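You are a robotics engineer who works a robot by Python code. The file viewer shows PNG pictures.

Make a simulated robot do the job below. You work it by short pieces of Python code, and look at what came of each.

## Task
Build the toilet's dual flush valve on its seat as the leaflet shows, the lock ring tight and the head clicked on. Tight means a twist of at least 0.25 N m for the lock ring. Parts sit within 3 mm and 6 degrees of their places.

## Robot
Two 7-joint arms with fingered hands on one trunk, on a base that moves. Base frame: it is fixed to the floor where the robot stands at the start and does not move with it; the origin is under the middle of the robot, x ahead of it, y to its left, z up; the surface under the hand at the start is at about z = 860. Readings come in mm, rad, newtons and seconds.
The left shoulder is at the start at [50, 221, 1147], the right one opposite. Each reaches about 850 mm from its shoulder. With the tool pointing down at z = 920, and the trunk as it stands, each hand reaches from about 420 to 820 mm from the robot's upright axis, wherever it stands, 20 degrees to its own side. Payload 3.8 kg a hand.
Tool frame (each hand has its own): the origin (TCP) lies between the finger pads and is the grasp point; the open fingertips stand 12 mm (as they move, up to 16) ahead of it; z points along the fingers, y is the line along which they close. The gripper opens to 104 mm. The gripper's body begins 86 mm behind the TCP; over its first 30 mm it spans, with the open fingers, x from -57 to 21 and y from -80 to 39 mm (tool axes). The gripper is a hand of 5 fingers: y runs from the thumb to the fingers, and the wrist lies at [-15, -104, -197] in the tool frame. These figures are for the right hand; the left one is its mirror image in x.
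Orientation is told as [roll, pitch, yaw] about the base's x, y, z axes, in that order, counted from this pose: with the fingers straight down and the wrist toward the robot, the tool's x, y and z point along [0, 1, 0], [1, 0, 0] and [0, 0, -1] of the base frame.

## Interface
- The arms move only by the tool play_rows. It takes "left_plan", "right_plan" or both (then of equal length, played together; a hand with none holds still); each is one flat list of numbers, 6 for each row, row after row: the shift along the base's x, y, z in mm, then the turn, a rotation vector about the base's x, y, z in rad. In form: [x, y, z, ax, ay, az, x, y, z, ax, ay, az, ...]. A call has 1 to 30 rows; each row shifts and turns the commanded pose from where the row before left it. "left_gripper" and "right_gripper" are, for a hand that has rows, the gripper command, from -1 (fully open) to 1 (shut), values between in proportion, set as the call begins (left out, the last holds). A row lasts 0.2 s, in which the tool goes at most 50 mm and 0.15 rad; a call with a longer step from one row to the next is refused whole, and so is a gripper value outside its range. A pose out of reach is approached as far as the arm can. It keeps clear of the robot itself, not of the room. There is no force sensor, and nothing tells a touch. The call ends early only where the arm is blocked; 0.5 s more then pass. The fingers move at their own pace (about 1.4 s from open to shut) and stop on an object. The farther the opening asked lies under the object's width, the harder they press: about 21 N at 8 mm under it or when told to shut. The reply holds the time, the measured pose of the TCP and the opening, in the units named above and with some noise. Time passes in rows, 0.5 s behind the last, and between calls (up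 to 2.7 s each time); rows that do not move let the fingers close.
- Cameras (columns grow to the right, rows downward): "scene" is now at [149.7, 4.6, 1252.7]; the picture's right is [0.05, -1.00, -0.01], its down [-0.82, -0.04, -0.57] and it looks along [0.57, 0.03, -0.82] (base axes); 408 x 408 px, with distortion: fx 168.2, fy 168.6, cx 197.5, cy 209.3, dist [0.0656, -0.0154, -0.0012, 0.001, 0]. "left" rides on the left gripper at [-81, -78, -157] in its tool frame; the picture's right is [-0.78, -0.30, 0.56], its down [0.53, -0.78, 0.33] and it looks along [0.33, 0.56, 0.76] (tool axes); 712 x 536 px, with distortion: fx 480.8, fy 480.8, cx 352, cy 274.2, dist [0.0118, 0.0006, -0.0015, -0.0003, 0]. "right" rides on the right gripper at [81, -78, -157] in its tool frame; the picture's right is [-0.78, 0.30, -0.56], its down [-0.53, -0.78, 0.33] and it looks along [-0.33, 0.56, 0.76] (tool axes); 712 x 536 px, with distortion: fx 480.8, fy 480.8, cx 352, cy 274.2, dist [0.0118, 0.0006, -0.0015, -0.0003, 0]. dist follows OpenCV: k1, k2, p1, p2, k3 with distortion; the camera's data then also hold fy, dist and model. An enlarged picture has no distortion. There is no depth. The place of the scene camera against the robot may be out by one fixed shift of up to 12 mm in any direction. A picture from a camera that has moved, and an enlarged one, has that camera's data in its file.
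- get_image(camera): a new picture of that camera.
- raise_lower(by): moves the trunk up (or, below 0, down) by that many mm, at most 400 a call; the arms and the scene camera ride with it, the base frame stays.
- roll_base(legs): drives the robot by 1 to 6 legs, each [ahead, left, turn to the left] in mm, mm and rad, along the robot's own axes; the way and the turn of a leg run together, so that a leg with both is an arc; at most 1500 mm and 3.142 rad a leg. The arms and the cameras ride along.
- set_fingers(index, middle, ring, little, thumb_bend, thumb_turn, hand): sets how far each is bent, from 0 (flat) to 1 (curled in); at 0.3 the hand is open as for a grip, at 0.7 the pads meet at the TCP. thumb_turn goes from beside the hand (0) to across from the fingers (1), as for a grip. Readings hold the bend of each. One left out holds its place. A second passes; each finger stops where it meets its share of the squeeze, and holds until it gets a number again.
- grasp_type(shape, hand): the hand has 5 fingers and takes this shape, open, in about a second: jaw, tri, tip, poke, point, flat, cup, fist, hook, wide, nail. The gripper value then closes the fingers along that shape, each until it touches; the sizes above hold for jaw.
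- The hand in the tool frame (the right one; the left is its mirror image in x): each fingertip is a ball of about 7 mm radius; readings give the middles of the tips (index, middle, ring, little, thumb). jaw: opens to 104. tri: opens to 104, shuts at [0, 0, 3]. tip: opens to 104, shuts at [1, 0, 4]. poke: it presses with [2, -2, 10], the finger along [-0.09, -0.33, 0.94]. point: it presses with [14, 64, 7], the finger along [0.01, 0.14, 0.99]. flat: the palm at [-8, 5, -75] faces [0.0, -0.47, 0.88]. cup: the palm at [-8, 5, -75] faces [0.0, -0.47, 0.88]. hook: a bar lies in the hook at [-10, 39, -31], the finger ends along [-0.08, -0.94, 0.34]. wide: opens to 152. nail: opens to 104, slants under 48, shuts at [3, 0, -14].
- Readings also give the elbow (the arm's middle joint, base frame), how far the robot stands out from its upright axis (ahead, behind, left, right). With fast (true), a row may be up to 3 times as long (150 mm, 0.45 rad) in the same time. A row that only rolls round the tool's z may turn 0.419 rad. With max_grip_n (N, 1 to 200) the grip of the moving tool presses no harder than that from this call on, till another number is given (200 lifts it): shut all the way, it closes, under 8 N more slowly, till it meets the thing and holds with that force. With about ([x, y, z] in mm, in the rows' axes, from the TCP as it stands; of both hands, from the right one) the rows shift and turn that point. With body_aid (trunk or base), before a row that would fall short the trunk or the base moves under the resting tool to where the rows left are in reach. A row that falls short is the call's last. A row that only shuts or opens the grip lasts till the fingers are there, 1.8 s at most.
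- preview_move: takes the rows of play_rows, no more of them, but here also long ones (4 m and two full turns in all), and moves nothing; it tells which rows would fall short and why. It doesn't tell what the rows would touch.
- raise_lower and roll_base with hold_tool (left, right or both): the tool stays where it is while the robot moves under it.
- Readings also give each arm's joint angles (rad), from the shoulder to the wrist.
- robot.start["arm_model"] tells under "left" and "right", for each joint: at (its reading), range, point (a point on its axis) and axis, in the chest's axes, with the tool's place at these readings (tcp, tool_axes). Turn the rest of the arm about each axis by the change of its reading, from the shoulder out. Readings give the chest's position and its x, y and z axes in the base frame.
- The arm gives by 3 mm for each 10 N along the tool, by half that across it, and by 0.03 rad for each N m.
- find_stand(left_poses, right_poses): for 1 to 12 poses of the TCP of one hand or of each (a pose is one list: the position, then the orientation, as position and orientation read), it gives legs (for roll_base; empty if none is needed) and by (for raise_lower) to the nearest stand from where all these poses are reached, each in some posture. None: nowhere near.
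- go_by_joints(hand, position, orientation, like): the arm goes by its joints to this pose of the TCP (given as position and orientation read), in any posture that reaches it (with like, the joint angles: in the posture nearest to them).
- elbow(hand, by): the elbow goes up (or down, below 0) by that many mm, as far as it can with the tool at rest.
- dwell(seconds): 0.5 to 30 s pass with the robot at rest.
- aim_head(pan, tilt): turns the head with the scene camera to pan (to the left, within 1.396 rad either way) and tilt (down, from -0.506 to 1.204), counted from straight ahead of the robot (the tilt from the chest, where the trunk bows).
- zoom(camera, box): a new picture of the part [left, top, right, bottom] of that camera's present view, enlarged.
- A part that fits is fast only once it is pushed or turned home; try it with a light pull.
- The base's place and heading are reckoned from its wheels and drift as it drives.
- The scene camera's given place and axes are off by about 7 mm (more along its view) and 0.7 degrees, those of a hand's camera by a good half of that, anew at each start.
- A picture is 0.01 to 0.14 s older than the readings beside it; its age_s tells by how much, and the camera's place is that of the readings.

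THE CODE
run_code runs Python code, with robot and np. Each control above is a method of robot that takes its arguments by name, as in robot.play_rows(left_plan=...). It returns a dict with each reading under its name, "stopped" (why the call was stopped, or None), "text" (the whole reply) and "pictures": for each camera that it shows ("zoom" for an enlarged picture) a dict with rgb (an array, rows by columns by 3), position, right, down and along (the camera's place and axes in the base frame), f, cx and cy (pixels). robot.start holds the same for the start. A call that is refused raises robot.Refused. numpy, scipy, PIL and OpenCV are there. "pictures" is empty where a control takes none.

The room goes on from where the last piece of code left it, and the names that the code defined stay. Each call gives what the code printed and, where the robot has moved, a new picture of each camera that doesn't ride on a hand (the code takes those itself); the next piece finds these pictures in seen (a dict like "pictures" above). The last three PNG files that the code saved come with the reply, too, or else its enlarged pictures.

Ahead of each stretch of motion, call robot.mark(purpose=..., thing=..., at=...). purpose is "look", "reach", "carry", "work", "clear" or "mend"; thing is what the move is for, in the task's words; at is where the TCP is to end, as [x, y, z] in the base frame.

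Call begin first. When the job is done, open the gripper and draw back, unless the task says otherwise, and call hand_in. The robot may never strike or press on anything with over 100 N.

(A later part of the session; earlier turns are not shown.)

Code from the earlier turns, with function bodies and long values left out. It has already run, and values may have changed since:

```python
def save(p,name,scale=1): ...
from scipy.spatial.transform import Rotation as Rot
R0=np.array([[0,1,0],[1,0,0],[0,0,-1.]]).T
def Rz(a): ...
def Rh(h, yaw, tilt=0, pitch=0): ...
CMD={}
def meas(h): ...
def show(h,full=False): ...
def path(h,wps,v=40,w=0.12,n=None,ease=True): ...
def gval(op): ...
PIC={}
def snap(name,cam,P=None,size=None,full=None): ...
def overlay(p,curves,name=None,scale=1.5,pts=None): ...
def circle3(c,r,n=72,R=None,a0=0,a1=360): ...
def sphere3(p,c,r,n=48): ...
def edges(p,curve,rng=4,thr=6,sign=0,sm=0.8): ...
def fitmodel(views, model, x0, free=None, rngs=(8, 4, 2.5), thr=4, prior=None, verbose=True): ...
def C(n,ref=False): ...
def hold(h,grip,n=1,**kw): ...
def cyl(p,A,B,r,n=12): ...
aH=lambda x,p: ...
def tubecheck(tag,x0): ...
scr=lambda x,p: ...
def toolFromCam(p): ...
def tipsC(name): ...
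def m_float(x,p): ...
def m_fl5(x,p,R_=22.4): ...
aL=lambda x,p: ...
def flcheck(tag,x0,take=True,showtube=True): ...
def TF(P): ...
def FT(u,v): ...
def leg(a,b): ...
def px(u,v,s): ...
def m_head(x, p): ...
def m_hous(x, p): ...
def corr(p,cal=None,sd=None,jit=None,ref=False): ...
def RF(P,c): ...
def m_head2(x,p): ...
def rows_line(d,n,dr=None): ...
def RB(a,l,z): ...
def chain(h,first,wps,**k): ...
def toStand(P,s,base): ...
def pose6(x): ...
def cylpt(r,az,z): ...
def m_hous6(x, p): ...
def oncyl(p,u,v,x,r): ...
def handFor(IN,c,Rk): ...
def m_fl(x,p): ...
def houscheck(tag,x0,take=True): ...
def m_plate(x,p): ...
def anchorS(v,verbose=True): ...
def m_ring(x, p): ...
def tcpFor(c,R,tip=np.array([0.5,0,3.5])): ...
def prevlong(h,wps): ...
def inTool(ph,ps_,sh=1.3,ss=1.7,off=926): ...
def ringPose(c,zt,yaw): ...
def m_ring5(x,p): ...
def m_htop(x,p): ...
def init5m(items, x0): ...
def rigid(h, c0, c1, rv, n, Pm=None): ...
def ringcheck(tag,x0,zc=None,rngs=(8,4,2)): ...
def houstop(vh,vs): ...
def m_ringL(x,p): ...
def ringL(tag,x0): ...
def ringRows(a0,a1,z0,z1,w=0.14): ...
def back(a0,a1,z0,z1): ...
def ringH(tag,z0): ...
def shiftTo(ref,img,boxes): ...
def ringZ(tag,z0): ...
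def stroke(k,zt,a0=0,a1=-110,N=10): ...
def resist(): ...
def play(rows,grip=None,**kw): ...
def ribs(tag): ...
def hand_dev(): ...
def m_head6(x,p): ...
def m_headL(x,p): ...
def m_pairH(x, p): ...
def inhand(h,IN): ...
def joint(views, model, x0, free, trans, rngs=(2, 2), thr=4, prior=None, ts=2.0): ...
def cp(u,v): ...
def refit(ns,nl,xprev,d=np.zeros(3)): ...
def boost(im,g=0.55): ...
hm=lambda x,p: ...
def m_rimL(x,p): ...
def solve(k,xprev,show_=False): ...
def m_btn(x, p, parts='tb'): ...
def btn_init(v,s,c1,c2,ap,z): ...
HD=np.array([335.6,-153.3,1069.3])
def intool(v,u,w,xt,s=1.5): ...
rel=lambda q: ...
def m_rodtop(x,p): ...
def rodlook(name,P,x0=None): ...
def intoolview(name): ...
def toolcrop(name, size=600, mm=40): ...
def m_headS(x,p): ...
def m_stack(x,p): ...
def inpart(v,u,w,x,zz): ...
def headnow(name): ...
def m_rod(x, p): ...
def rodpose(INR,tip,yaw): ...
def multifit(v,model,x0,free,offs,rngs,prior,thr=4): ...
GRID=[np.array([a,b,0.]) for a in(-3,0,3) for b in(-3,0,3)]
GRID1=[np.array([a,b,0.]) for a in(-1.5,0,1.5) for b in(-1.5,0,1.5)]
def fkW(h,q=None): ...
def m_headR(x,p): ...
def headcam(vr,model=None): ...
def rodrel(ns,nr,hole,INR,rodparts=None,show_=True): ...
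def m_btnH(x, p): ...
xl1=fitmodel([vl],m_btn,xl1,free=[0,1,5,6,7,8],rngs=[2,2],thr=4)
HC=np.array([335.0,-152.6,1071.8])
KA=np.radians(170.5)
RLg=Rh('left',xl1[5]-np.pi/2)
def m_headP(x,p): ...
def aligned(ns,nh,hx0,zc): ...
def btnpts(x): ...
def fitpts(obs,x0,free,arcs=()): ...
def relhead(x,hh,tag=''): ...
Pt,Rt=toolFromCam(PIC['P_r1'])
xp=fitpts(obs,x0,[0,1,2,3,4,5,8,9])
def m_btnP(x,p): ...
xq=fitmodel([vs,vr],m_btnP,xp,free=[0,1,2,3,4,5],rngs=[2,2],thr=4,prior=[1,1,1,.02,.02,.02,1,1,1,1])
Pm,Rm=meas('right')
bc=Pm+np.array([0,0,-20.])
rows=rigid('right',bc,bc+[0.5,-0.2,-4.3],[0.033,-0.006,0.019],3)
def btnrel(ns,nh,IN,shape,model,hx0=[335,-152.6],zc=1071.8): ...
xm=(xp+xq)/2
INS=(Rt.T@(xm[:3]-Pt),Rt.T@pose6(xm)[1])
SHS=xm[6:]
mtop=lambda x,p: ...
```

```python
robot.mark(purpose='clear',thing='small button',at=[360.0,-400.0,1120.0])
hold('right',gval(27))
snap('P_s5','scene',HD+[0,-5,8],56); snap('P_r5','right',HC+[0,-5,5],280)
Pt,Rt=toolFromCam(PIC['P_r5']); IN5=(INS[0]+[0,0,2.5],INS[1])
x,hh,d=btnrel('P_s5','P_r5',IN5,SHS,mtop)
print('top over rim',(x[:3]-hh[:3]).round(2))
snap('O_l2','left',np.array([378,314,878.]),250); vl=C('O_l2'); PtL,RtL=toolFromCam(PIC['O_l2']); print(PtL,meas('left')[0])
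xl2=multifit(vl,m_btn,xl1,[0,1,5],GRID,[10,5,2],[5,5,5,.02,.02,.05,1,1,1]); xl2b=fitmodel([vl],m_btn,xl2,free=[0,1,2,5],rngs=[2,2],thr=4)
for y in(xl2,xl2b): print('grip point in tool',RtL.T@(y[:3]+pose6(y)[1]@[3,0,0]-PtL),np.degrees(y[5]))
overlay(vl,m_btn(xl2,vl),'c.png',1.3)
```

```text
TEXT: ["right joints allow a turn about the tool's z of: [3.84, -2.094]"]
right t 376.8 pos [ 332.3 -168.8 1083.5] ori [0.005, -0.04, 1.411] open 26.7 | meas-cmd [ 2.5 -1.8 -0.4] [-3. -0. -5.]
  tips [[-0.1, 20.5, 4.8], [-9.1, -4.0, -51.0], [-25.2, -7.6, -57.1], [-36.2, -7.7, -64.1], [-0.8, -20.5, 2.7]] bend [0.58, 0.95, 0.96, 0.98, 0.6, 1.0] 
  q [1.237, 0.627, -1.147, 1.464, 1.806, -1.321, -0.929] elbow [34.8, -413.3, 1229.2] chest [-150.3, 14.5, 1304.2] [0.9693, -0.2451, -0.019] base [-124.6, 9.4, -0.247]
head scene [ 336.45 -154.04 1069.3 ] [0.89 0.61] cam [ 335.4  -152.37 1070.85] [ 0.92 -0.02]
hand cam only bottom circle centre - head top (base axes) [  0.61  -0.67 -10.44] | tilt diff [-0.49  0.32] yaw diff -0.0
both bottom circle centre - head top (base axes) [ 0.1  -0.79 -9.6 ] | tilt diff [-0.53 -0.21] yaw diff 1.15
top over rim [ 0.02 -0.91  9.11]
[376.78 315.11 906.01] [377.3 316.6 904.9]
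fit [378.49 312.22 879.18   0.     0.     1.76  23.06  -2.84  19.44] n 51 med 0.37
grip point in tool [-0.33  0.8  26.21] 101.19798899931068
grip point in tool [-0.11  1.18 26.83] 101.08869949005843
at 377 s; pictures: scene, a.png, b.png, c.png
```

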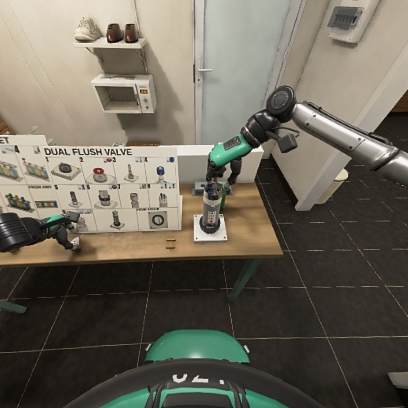

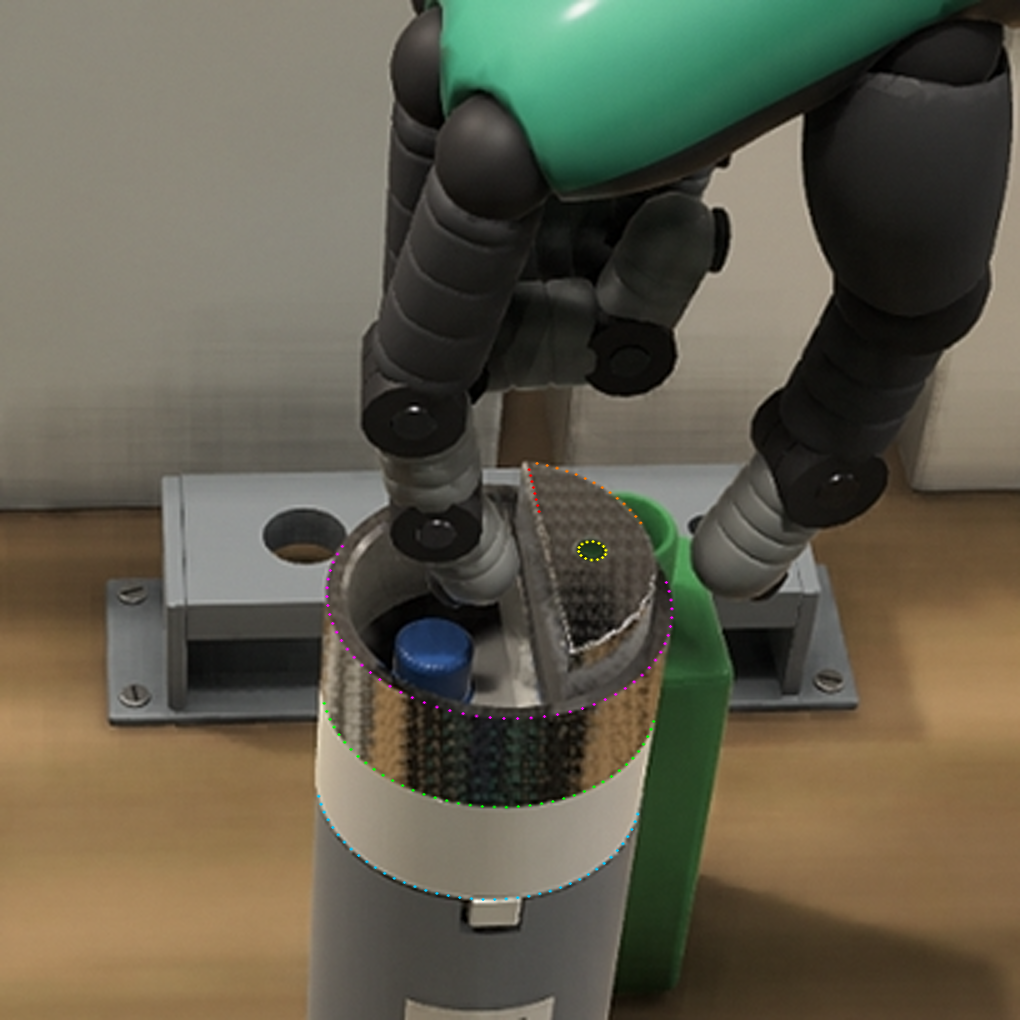

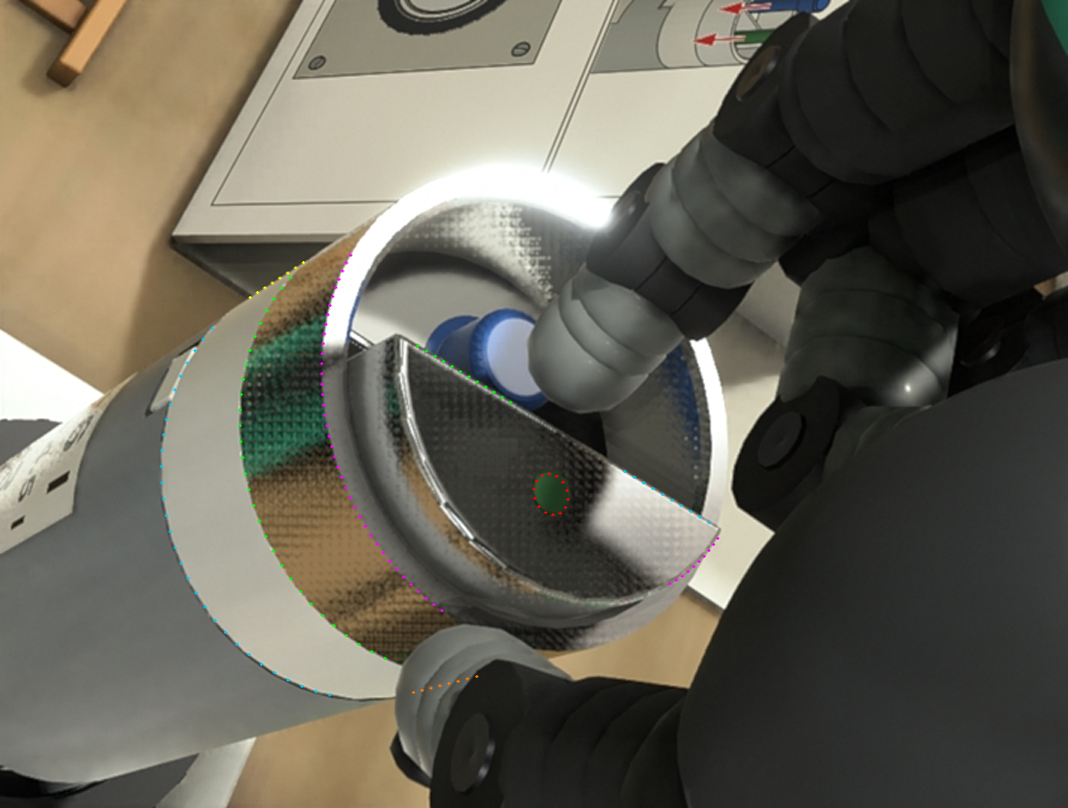

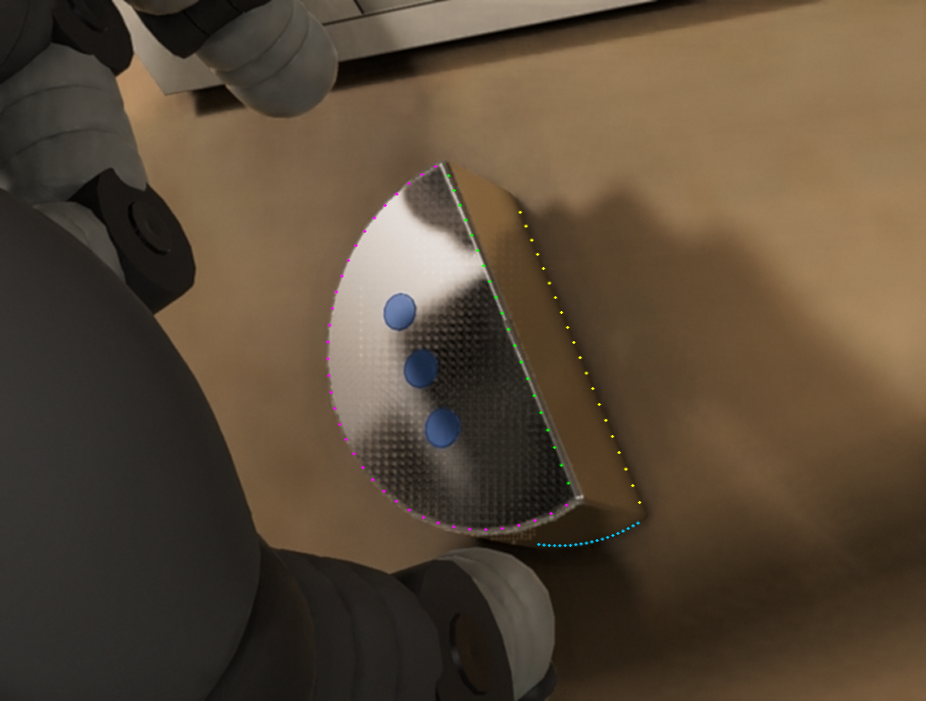

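```python
P0,R0r=CMD['right']
rR=path('right',[(P0+[0,-1,24],R0r),(np.array([335,-250,1135.]),Rh('right',np.radians(62))),(np.array([340,-430,1120.]),Rh('right',np.radians(15)))],v=36)
n=len(rR); print(n)
robot.mark(purpose='reach',thing='large button',at=[378.5,316.0,878.5])
d=RtL@np.array([-0.2,1.1,0]); d[2]=0; PL=CMD['left'][0]
rL=path('left',[(PL+d+[0,0,-14],Rz(-0.008)@RLg),(PL+d+[0,0,-27],Rz(-0.008)@RLg)],n=6); rL=np.r_[np.zeros((n-6,6)),rL]
txt=robot.preview_move(right_plan=[float(v) for v in rR.ravel()],left_plan=[float(v) for v in rL.ravel()])['text']; print(txt)
assert txt.startswith('every row')
play({'right':rR,'left':rL}); show('right'); show('left',True)
snap('O_l3','left',np.array([378,314,878.]),270); vl=C('O_l3'); PtL,RtL=toolFromCam(PIC['O_l3']); print(PtL,meas('left')[0])
def m_big(x,p):
    c,R=pose6(x); r,f,h=x[6:9]; a=R[:,2]; w=np.sqrt(r*r-f*f)
    dots=[circle3(c+R@[x[9],k*x[10],0],2.2,12,R) for k in(-1,0,1)]
    return dots+[circle3(c,r,30,R,a0=-60,a1=35),c+np.linspace([f,-w+3,0],[f,w-3,0],20)@R.T,c+np.linspace([f-0.35,-w+3,-h],[f-0.35,w-6,-h],16)@R.T]
v1=C('O_l1'); xg=fitmodel([v1],m_big,np.r_[xl1,7.8,7.2],free=[9,10],rngs=[6,3,2],thr=4); SHL=xg[6:]
x0=np.r_[xl2[:6],SHL]
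xl3=multifit(vl,m_big,x0,[0,1,5],GRID1+GRID,[6,3,2],[5,5,5,.02,.02,.05,1,1,1,1,1]); xl3b=fitmodel([vl],m_big,xl3,free=[0,1,2,5],rngs=[2,2],thr=4)
for y in(xl3,xl3b): print('grip point in tool',RtL.T@(y[:3]+pose6(y)[1]@[3,0,0]-PtL),np.degrees(y[5]))
tp=tipsC('O_l3'); overlay(vl,m_big(xl3,vl)+[sphere3(vl,tp[0],7),sphere3(vl,tp[4],7)],'b.png',1.5)
snap('Q_s0','scene',HD+[0,0,0],56); save(PIC['Q_s0'],'a.png',2.5)
```

```text
13
every row is in reach
left fingertips at the last pose, as now bent (base frame): [[413.0, 322.0, 875.0], [373.0, 323.0, 926.0], [367.0, 339.0, 934.0], [364.0, 349.0, 941.0], [343.0, 308.0, 876.0]]
right fingertips at the last pose, as now bent (base frame): [[362.0, -425.0, 1116.0], [340.0, -441.0, 1170.0], [341.0, -457.0, 1177.0], [343.0, -468.0, 1184.0], [321.0, -436.0, 1117.0]]
TEXT: ["left joints allow a turn about the tool's z of: [0.524, -2.269]", "right joints allow a turn about the tool's z of: [2.967, -1.396]"]
right t 379.9 pos [ 342.  -432.8 1122.8] ori [0.0, 0.003, 0.262] open 26.6 | meas-cmd [ 2.  -2.8  2.8] [-1.  2.  0.]
left t 379.9 pos [378.9 315.4 878.2] ori [0.0, 0.003, 0.199] open 54.7 | meas-cmd [-0.2  0.4  0.2] [-0.  3.  1.]
  tips [[-0.3, 34.9, 3.6], [8.5, -3.8, -46.9], [25.2, -6.5, -55.3], [35.7, -7.0, -62.2], [0.0, -36.5, 2.6]] bend [0.48, 0.93, 0.95, 0.96, 0.49, 1.0] 
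  q [0.346, 1.417, -0.932, 1.895, 0.456, -0.812, 1.421] elbow [52.8, 484.5, 1245.0] chest [-150.0, 13.9, 1304.1] [0.9693, -0.2451, -0.0194] base [-124.6, 9.4, -0.247]
[378.1  315.25 877.99] [378.9 315.4 878.2]
fit [379.34 311.17 879.8    0.     0.     1.78  23.06  -2.84  19.44   8.51
   6.9 ] n 55 med 0.08
fit [377.9  311.96 879.13   0.     0.     1.78  23.06  -2.84  19.44   8.51
   6.9 ] n 49 med 0.29
grip point in tool [-0.53 -1.22 -1.81] 101.96017444728558
grip point in tool [-0.19 -0.88 -1.14] 101.99063027051024
at 380 s; pictures: scene, b.png, a.png
```

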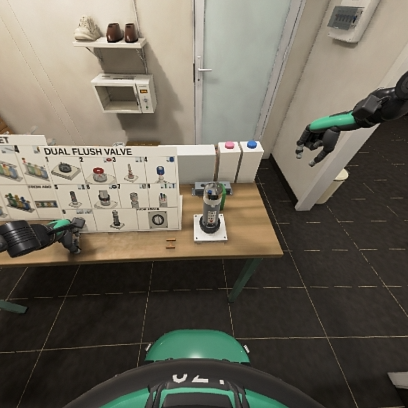

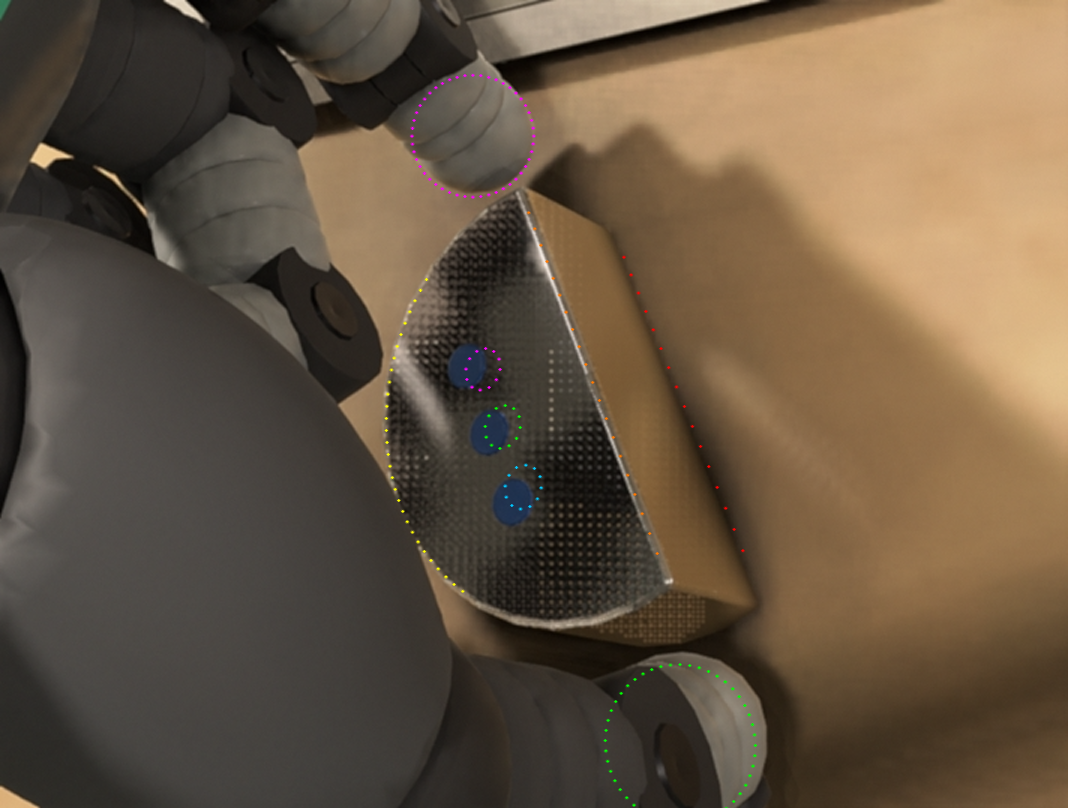

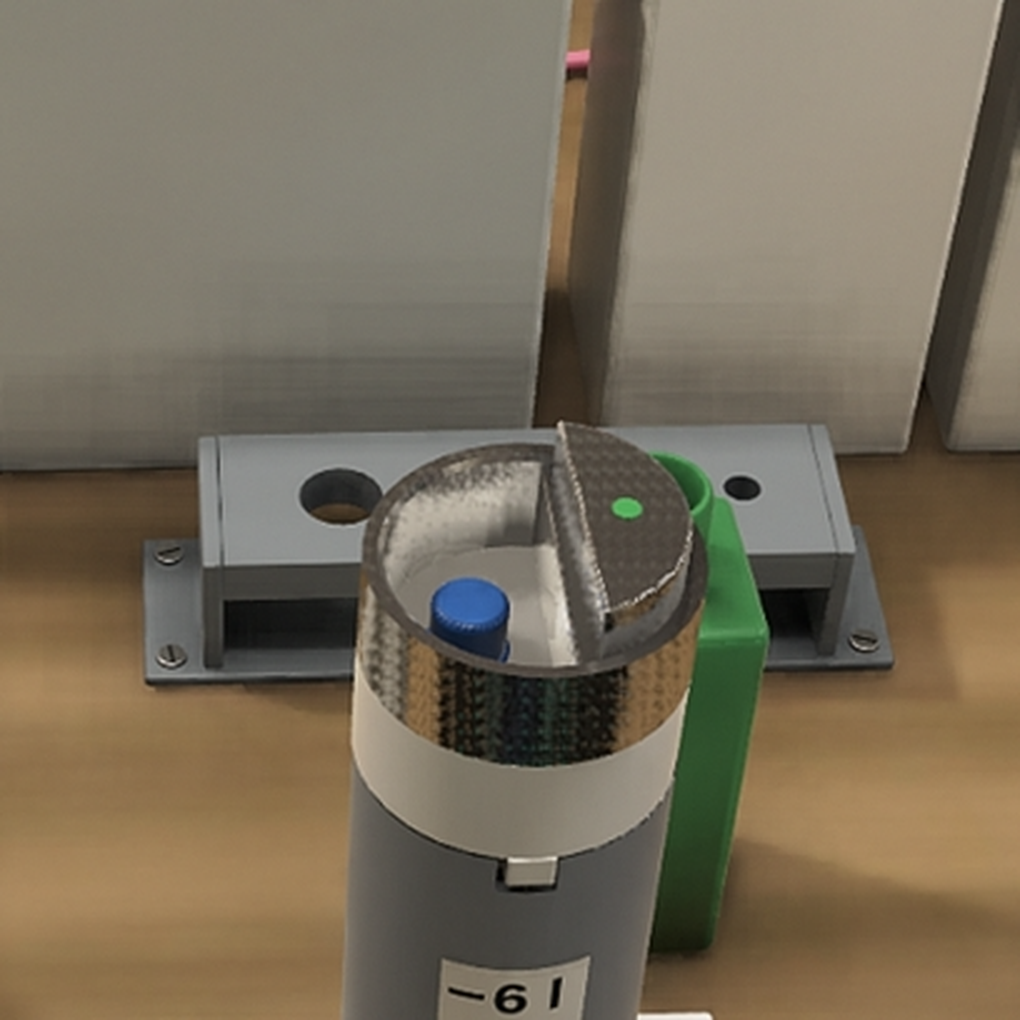

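```python
D=np.array([inpart(v1,*px(u,w,1.5),xl1,0.15) for u,w in [(440,313),(477,387),(514,464)]]); print(D.round(2))
SHL=np.r_[23.1,-2.9,19.44,D[:,0].mean(),(D[2,1]-D[0,1])/2]; print(SHL)
hold('left',1.0,max_grip_n=12)
snap('O_l4','left',np.array([378,314,878.]),270); vl=C('O_l4'); PtL,RtL=toolFromCam(PIC['O_l4'])
xl4=multifit(vl,m_big,np.r_[xl3b[:6],SHL],[0,1,5],GRID1,[6,3,2],[5,5,5,.02,.02,.05,1,1,1,1,1]); xl4=fitmodel([vl],m_big,xl4,free=[0,1,2,3,4,5],rngs=[2,2],thr=4,prior=[1,1,1,.01,.01,.02,1,1,1,1,1])
print('grip point in tool',RtL.T@(xl4[:3]+pose6(xl4)[1]@[3,0,0]-PtL),np.degrees(xl4[3:6]))
overlay(vl,m_big(xl4,vl),'b.png',1.5)
```

```text
[[10.01 -7.85  0.15]
 [ 9.91  0.13  0.15]
 [ 9.95  8.13  0.15]]
[23.1  -2.9  19.44  9.96  7.99]
TEXT: ["left joints allow a turn about the tool's z of: [0.524, -2.269]"]
left t 381.3 pos [378.9 315.4 878.5] ori [0.0, 0.003, 0.199] open 41.1 | meas-cmd [-0.2  0.4  0.5] [-0.  3.  1.]
  tips [[0.0, 28.2, 4.3], [8.7, -4.4, -52.5], [25.0, -6.7, -60.0], [35.9, -6.6, -66.1], [0.6, -29.2, 3.8]] bend [0.53, 0.96, 0.98, 0.99, 0.55, 1.0] 
  q [0.346, 1.417, -0.932, 1.895, 0.456, -0.812, 1.421] elbow [52.8, 484.5, 1245.0] chest [-150.1, 13.9, 1304.1] [0.9693, -0.2451, -0.0193] base [-124.6, 9.4, -0.247]
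fit [378.99 312.97 878.13   0.    -0.     1.78  23.1   -2.9   19.44   9.96
   7.99] n 78 med 0.3
grip point in tool [0.55 0.42 0.19] [  0.22  -0.05 101.73]
at 381 s; pictures: scene, b.png
```

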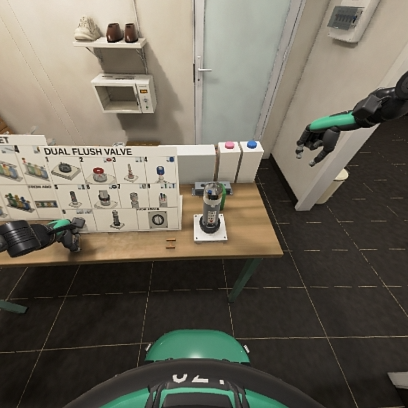

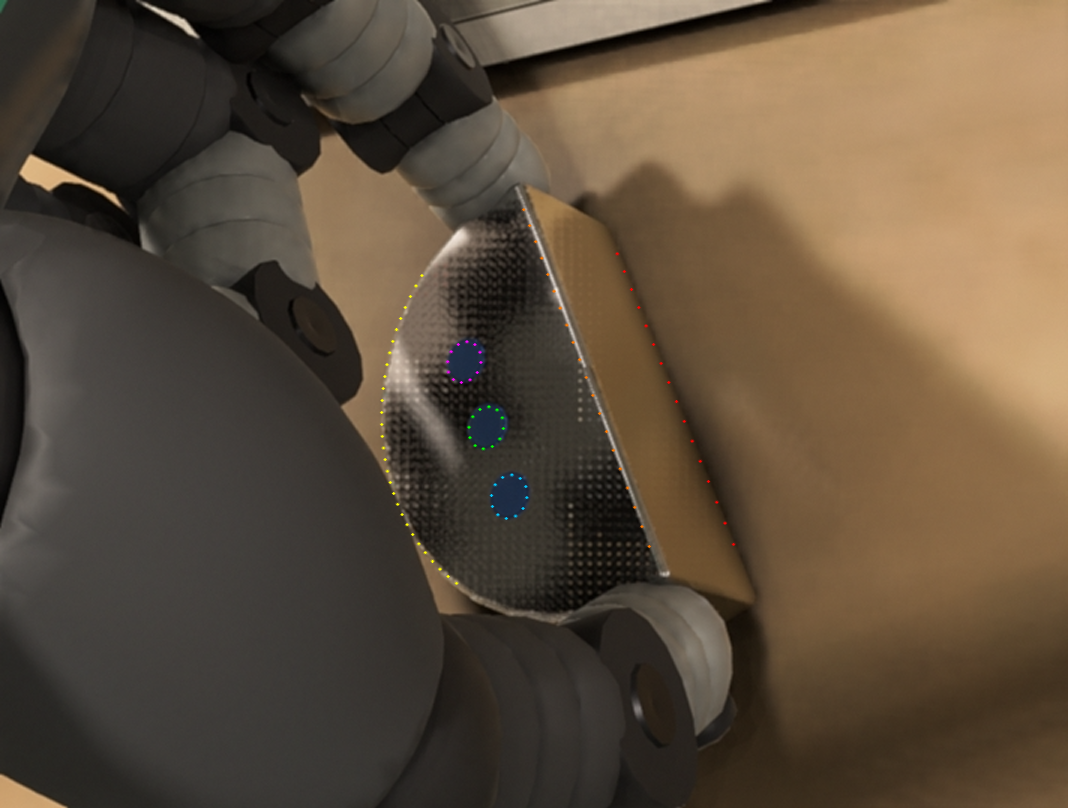

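```python
INL=(RtL.T@(xl4[:3]-PtL),RtL.T@pose6(np.r_[xl4[:3],0,0,xl4[5]])[1])
robot.mark(purpose='carry',thing='large button',at=[334.7,-150.0,1085.0])
play({'left':np.array([[0,0,5,0,0,0],[-1,0,12,0,0,0]])}); show('left',True)
snap('O_l5','left',meas('left')[0],270); vl=C('O_l5'); PtL,RtL=toolFromCam(PIC['O_l5'])
def fromIN(IN,Pt,Rt,shape):
    Rk=Rt@IN[1]; yaw=np.arctan2(Rk[1,0],Rk[0,0]); rv=Rot.from_matrix(Rk@Rz(yaw).T).as_rotvec(); return np.r_[Pt+Rt@IN[0],rv[:2],yaw,shape]
xl5=fitmodel([vl],m_big,fromIN(INL,PtL,RtL,SHL),free=[0,1,3,4,5],rngs=[5,3,2],thr=4,prior=[1,1,1,.03,.03,.02,1,1,1,1,1])
print('grip point in tool',RtL.T@(xl5[:3]+pose6(xl5)[1]@[3,0,0]-PtL),np.degrees(xl5[3:6]))
overlay(vl,m_big(xl5,vl),'b.png',1.5)
```

```text
TEXT: ["left joints allow a turn about the tool's z of: [0.524, -2.269]"]
left t 382.2 pos [376.8 314.3 897.1] ori [-0.002, 0.003, 0.199] open 40.8 | meas-cmd [-1.3 -0.7  2.1] [-2.  2.  1.]
  tips [[1.0, 28.2, 3.9], [9.1, -3.0, -59.3], [25.0, -5.2, -65.2], [37.0, -6.0, -69.6], [0.6, -29.2, 3.8]] bend [0.53, 1.0, 1.0, 1.0, 0.55, 1.0] 
  q [0.356, 1.461, -0.916, 1.941, 0.496, -0.827, 1.412] elbow [48.8, 488.2, 1258.0] chest [-150.2, 13.9, 1304.1] [0.9693, -0.2451, -0.0192] base [-124.7, 9.3, -0.247]
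fit [378.08 311.45 897.29  -0.01  -0.01   1.79  23.1   -2.9   19.44   9.96
   7.99] n 82 med 0.29
grip point in tool [0.97 0.2  0.23] [ -0.38  -0.38 102.73]
at 382 s; pictures: scene, b.png
```

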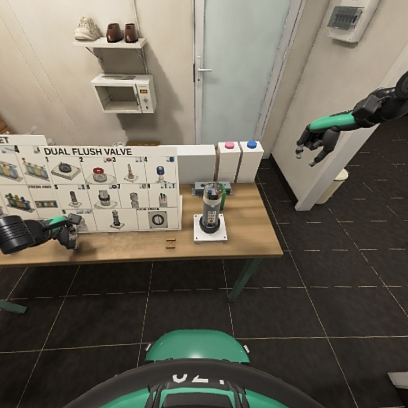

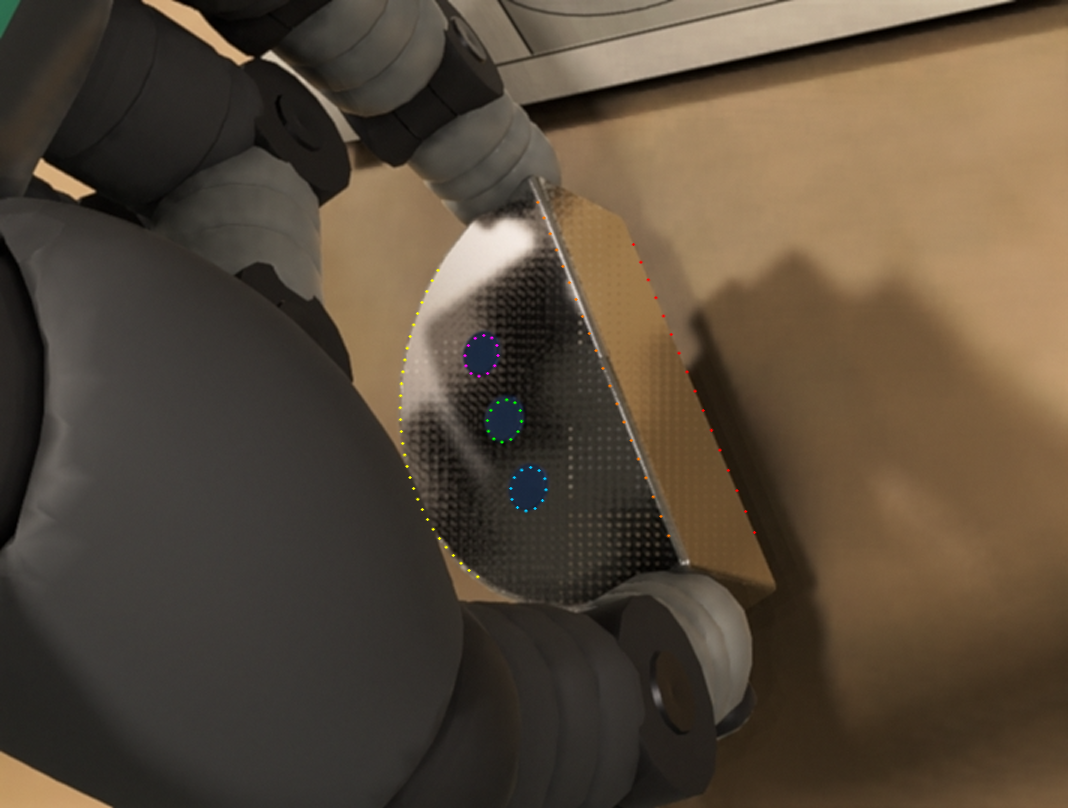

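```python
INL=(RtL.T@(xl5[:3]-PtL),RtL.T@pose6(xl5)[1])
HCL=np.array([334.2,-153.0,1072.7]); RkL=pose6([0,0,0,0.014,0.008,KA-np.pi/2])[1]
Pl,Rl=handFor(INL,HCL+[0,1.5,19.4+13],RkL); print(Pl,Rot.from_matrix(Rl@R0.T).as_euler('xyz'))
P0,R0l=CMD['left']
rows=path('left',[(P0+[-8,-12,55],R0l),(np.array([352,190,1075.]),Rh('left',0.08)),(np.array([338,-60,1128.]),Rl),(Pl+[0,8,14],Rl),(Pl,Rl)],v=36)
print(len(rows)); txt=robot.preview_move(left_plan=[float(v) for v in rows.ravel()])['text']; print(txt)
assert txt.startswith('every row')
play({'left':rows}); show('left',True)
snap('Q_s1','scene',HD+[0,0,12],56); snap('Q_l1','left',HCL+[0,0,10],280)
save(PIC['Q_s1'],'a.png',2.5); save(PIC['Q_l1'],'b.png',1.5)
```

```text
[ 334.32 -149.46 1105.35] [ 0.02  0.02 -0.19]
19
every row is in reach
left fingertips at the last pose, as now bent (base frame): [[362.0, -153.0, 1101.0], [333.0, -141.0, 1165.0], [335.0, -125.0, 1171.0], [336.0, -113.0, 1176.0], [306.0, -144.0, 1103.0]]
TEXT: ["left joints allow a turn about the tool's z of: [2.793, -1.745]"]
left t 386.5 pos [ 334.1 -148.9 1104.3] ori [0.019, 0.011, -0.189] open 41.1 | meas-cmd [-0.2  0.6 -1.1] [-1. -4. -1.]
  tips [[1.0, 28.2, 3.9], [9.1, -3.0, -59.3], [25.1, -4.0, -64.5], [36.6, -5.5, -71.4], [2.1, -29.3, 3.6]] bend [0.54, 1.0, 1.0, 1.0, 0.54, 1.0] 
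  q [1.141, 0.218, -1.11, 1.738, 0.52, -1.798, 1.183] elbow [211.6, 185.4, 1187.0] chest [-149.9, 13.8, 1303.7] [0.9693, -0.2451, -0.0196] base [-124.7, 9.4, -0.247]
at 387 s; pictures: scene, a.png, b.png
```

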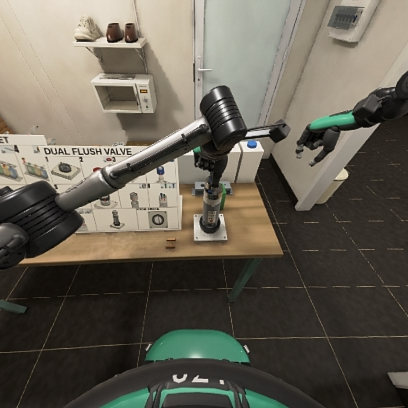

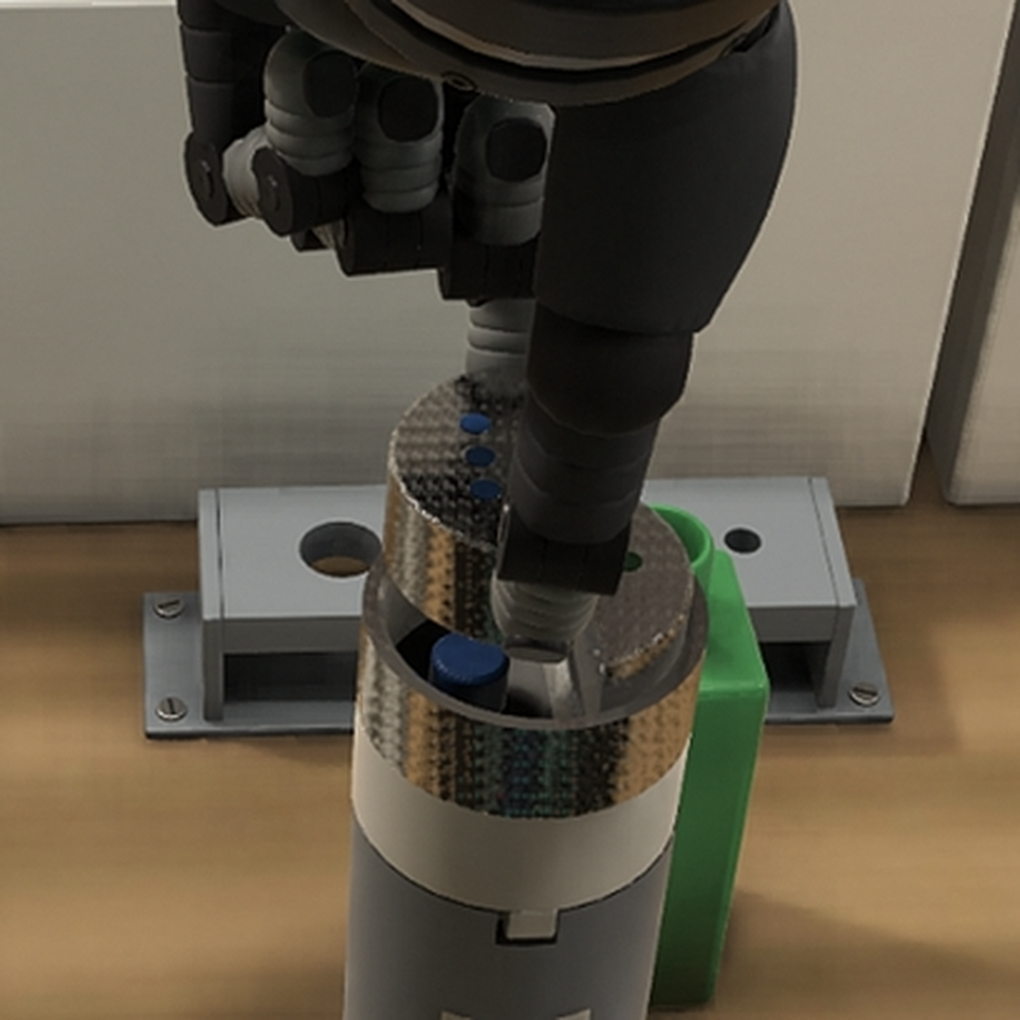

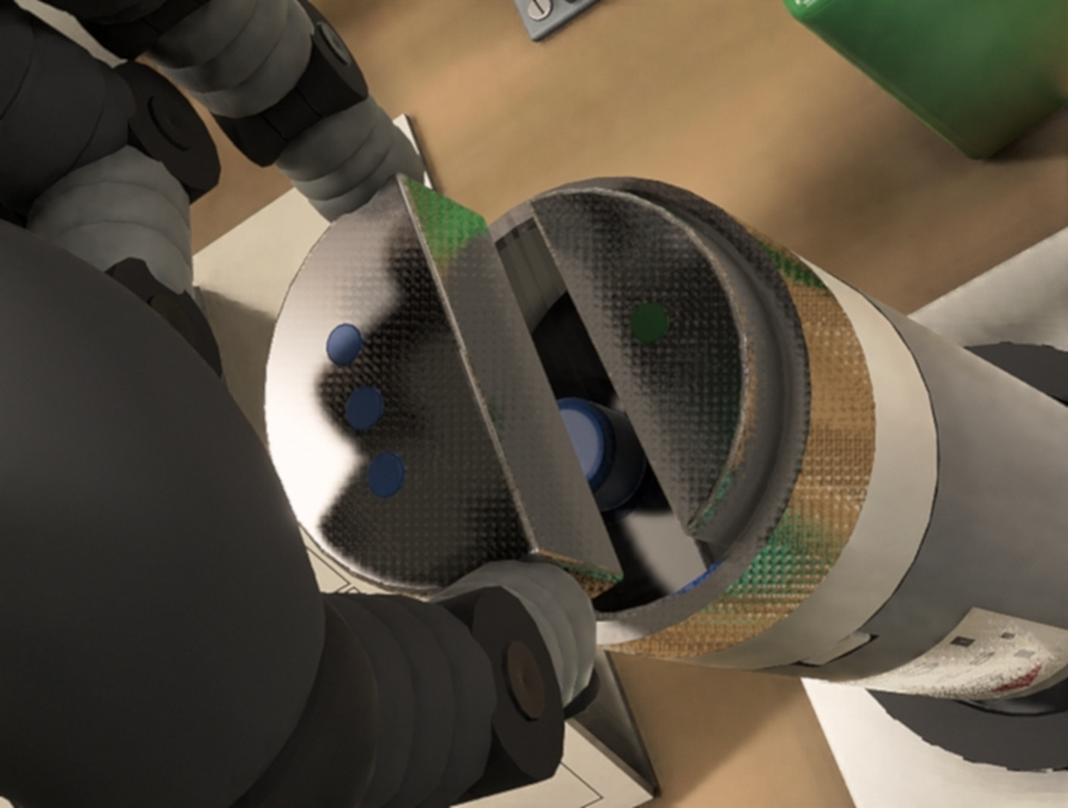

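```python
def m_bigP(x,p):
    c,R=pose6(x); r,f,h=x[6:9]; a=R[:,2]; w=np.sqrt(r*r-f*f)
    dots=[circle3(c+R@[x[9],k*x[10],0.1],2.2,12,R) for k in(-1,0,1)]
    if p['cam']=='scene':
        return dots+[circle3(c-a*0.2,r+0.2,20,R,a0=-55,a1=-8),circle3(c-a*(h-0.2),r+0.2,16,R,a0=15,a1=62)]+[cyl(p,c-a*2,c-a*(h-2),r+0.35,8)[k] for k in (0,1) if (R.T@(cyl(p,c-a*2,c-a*(h-2),r+0.35,8)[k][0]-c))[0]>0]
    return m_big(x,p)
_mh=m_headP
def m_headP(x,p):
    c,R=pose6(x); a=R[:,2]; o=R.T@(np.array(p['position'])-c); az=np.degrees(np.arctan2(o[1],o[0]))
    if p['cam']=='left':
        return [circle3(c,28,40,R,a0=10,a1=175),circle3(c-a*19.85,28,30,R,a0=az-60,a1=az+55),circle3(c-a*41.9,28,30,R,a0=az-45,a1=az+60)]
    if p['cam']=='scene':
        return [circle3(c,28,50,R,a0=-90,a1=110),circle3(c-a*19.85,28,40,R,a0=-85,a1=70),circle3(c-a*41.9,28,40,R,a0=-85,a1=70)]
    return _mh(x,p)
def btnrel(ns,nh,IN,shape,model,hx0=[335,-152.6],zc=1071.8):
    vs,vh,hs,hh=aligned(ns,nh,hx0,zc); Pt,Rt=toolFromCam(PIC[nh]); x0=fromIN(IN,Pt,Rt,shape); n=len(x0)
    x1=fitmodel([vh],model,x0,free=[0,1,3,4,5],rngs=[5,3,2],thr=4,verbose=False,prior=[1,1,1,.01,.01,.01]+[1]*(n-6)); relhead(x1,hh,'hand cam only')
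    best=None; ray_=x1[:3]-vh['position']; ray_/=np.linalg.norm(ray_)
    for t in (-3,-1.5,0,1.5,3):
        xx=x1.copy(); xx[:3]+=t*ray_
        xx=fitmodel([vs,vh],model,xx,free=[0,1,2,3,4,5],rngs=[2,2],thr=4,prior=[1,1,1,.005,.005,.005]+[1]*(n-6),verbose=False)
        k=sum(len(edges(vs,c,1.0,4)) for c in model(xx,vs))
        if best is None or k>best[0]: best=(k,xx)
    x=best[1]; d=relhead(x,hh,'both')
    overlay(vs,m_headP(hs,vs)+model(x,vs),'a.png',2.5); overlay(vh,m_headP(hh,vh)+model(x,vh),'b.png',1.5)
    return x,hh,d
x,hh,d=btnrel('Q_s1','Q_l1',INL,SHL,m_bigP,[333.5,-153],1073.5)
vl=C('Q_l1')
print('small flat edge in head frame',[inpart(vl,*px(u,w,1.5),hh,9.0).round(1).tolist() for u,w in [(530,203),(690,532)]],'dot',inpart(vl,*px(650,322,1.5),hh,9.0).round(1))
```

```text
head scene [ 336.58 -154.12 1069.3 ] [0.9  0.43] cam [ 335.05 -153.46 1072.44] [0.82 0.19]
hand cam only bottom circle centre - head top (base axes) [-0.92  2.18 12.6 ] | tilt diff [1.12 0.  ] yaw diff -1.39
both bottom circle centre - head top (base axes) [-1.33  1.87 13.33] | tilt diff [1.14 0.16] yaw diff -1.37
small flat edge in head frame [[-22.1, 6.6, 9.0], [22.7, 8.2, 9.0]] dot [-0.5 14.2  9. ]
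at 387 s; pictures: a.png, b.png
```

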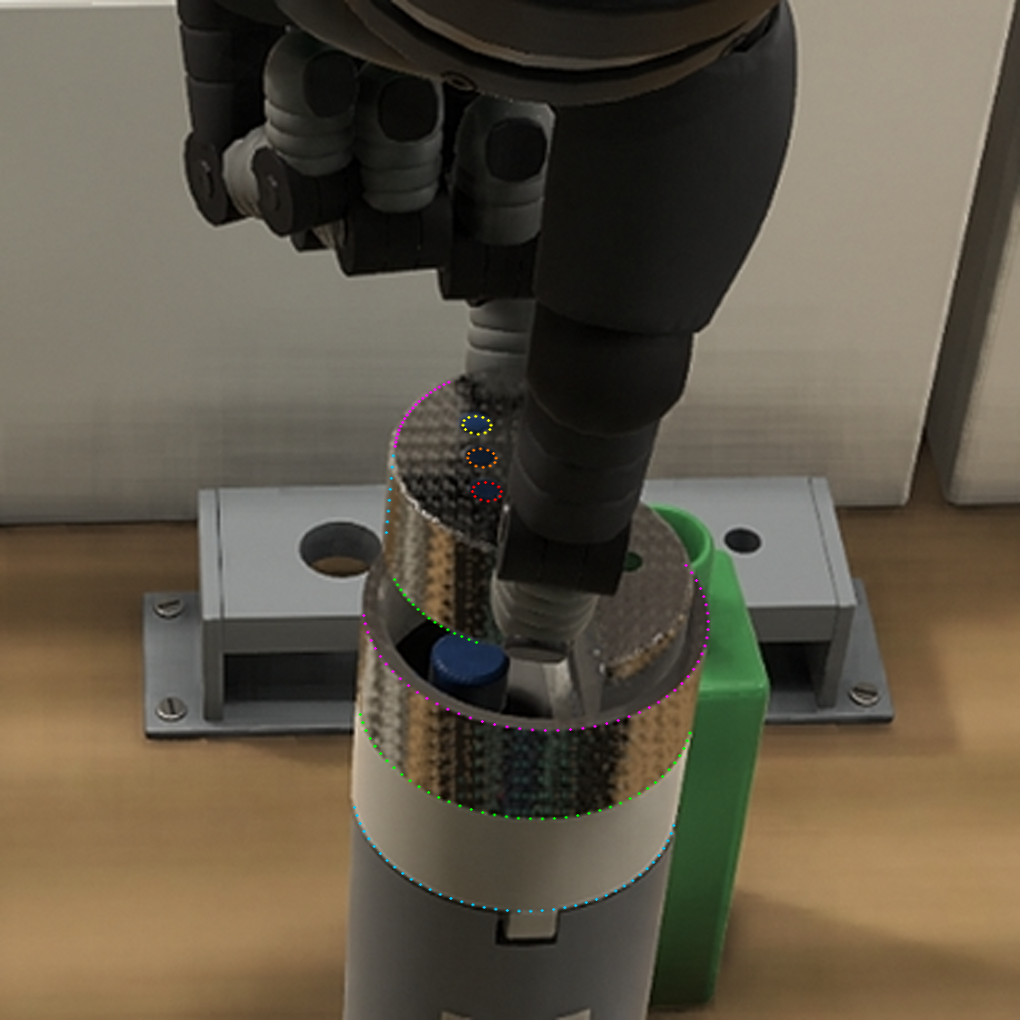

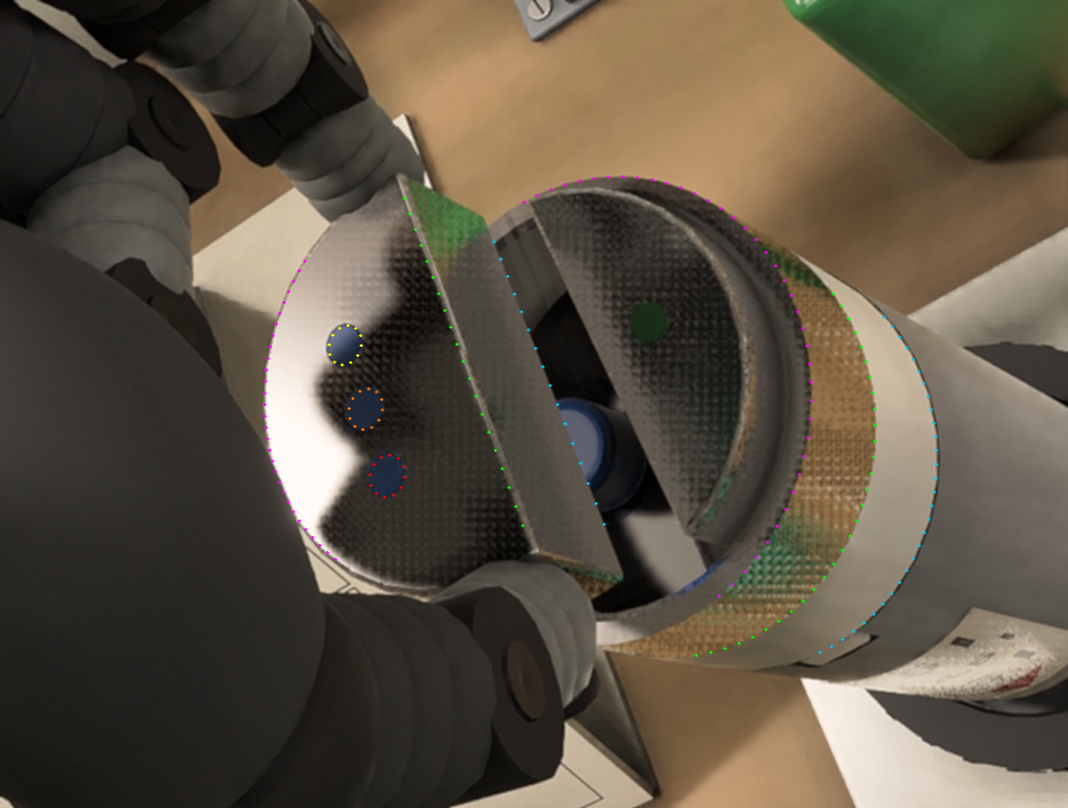

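```python
Pm,Rm=meas('left'); bc=Pm+np.array([0,-3,-19.5])
rows=rigid('left',bc,bc+[1.1,-1.6,-10.5],[-0.019,0,0.026],4); print(rows.sum(0))
play({'left':rows}); show('left')
PtL,RtL=toolFromCam(PIC['Q_l1']); INL=(RtL.T@(x[:3]-PtL),RtL.T@pose6(x)[1]); hx=hh[:2]
snap('Q_s2','scene',HD+[0,0,12],56); snap('Q_l2','left',HCL+[0,0,10],280)
x,hh,d=btnrel('Q_s2','Q_l2',INL,SHL,m_bigP,[334.5,-153.2],1072.8)
```

```text
[  1.02  -1.23 -10.56  -0.02   0.     0.03]
TEXT: ["left joints allow a turn about the tool's z of: [2.793, -1.745]"]
left t 387.7 pos [ 335.6 -149.5 1096.3] ori [-0.004, 0.009, -0.165] open 41.1 | meas-cmd [0.3 1.2 1.5] [-5. -2. -2.]
head scene [ 336.67 -154.13 1069.3 ] [0.91 0.47] cam [ 334.72 -155.04 1072.17] [0.83 0.19]
hand cam only bottom circle centre - head top (base axes) [0.18 1.01 4.71] | tilt diff [0.09 0.76] yaw diff 0.26
both bottom circle centre - head top (base axes) [0.18 1.01 4.71] | tilt diff [0.13 0.88] yaw diff 0.32
at 388 s; pictures: scene, a.png, b.png
```

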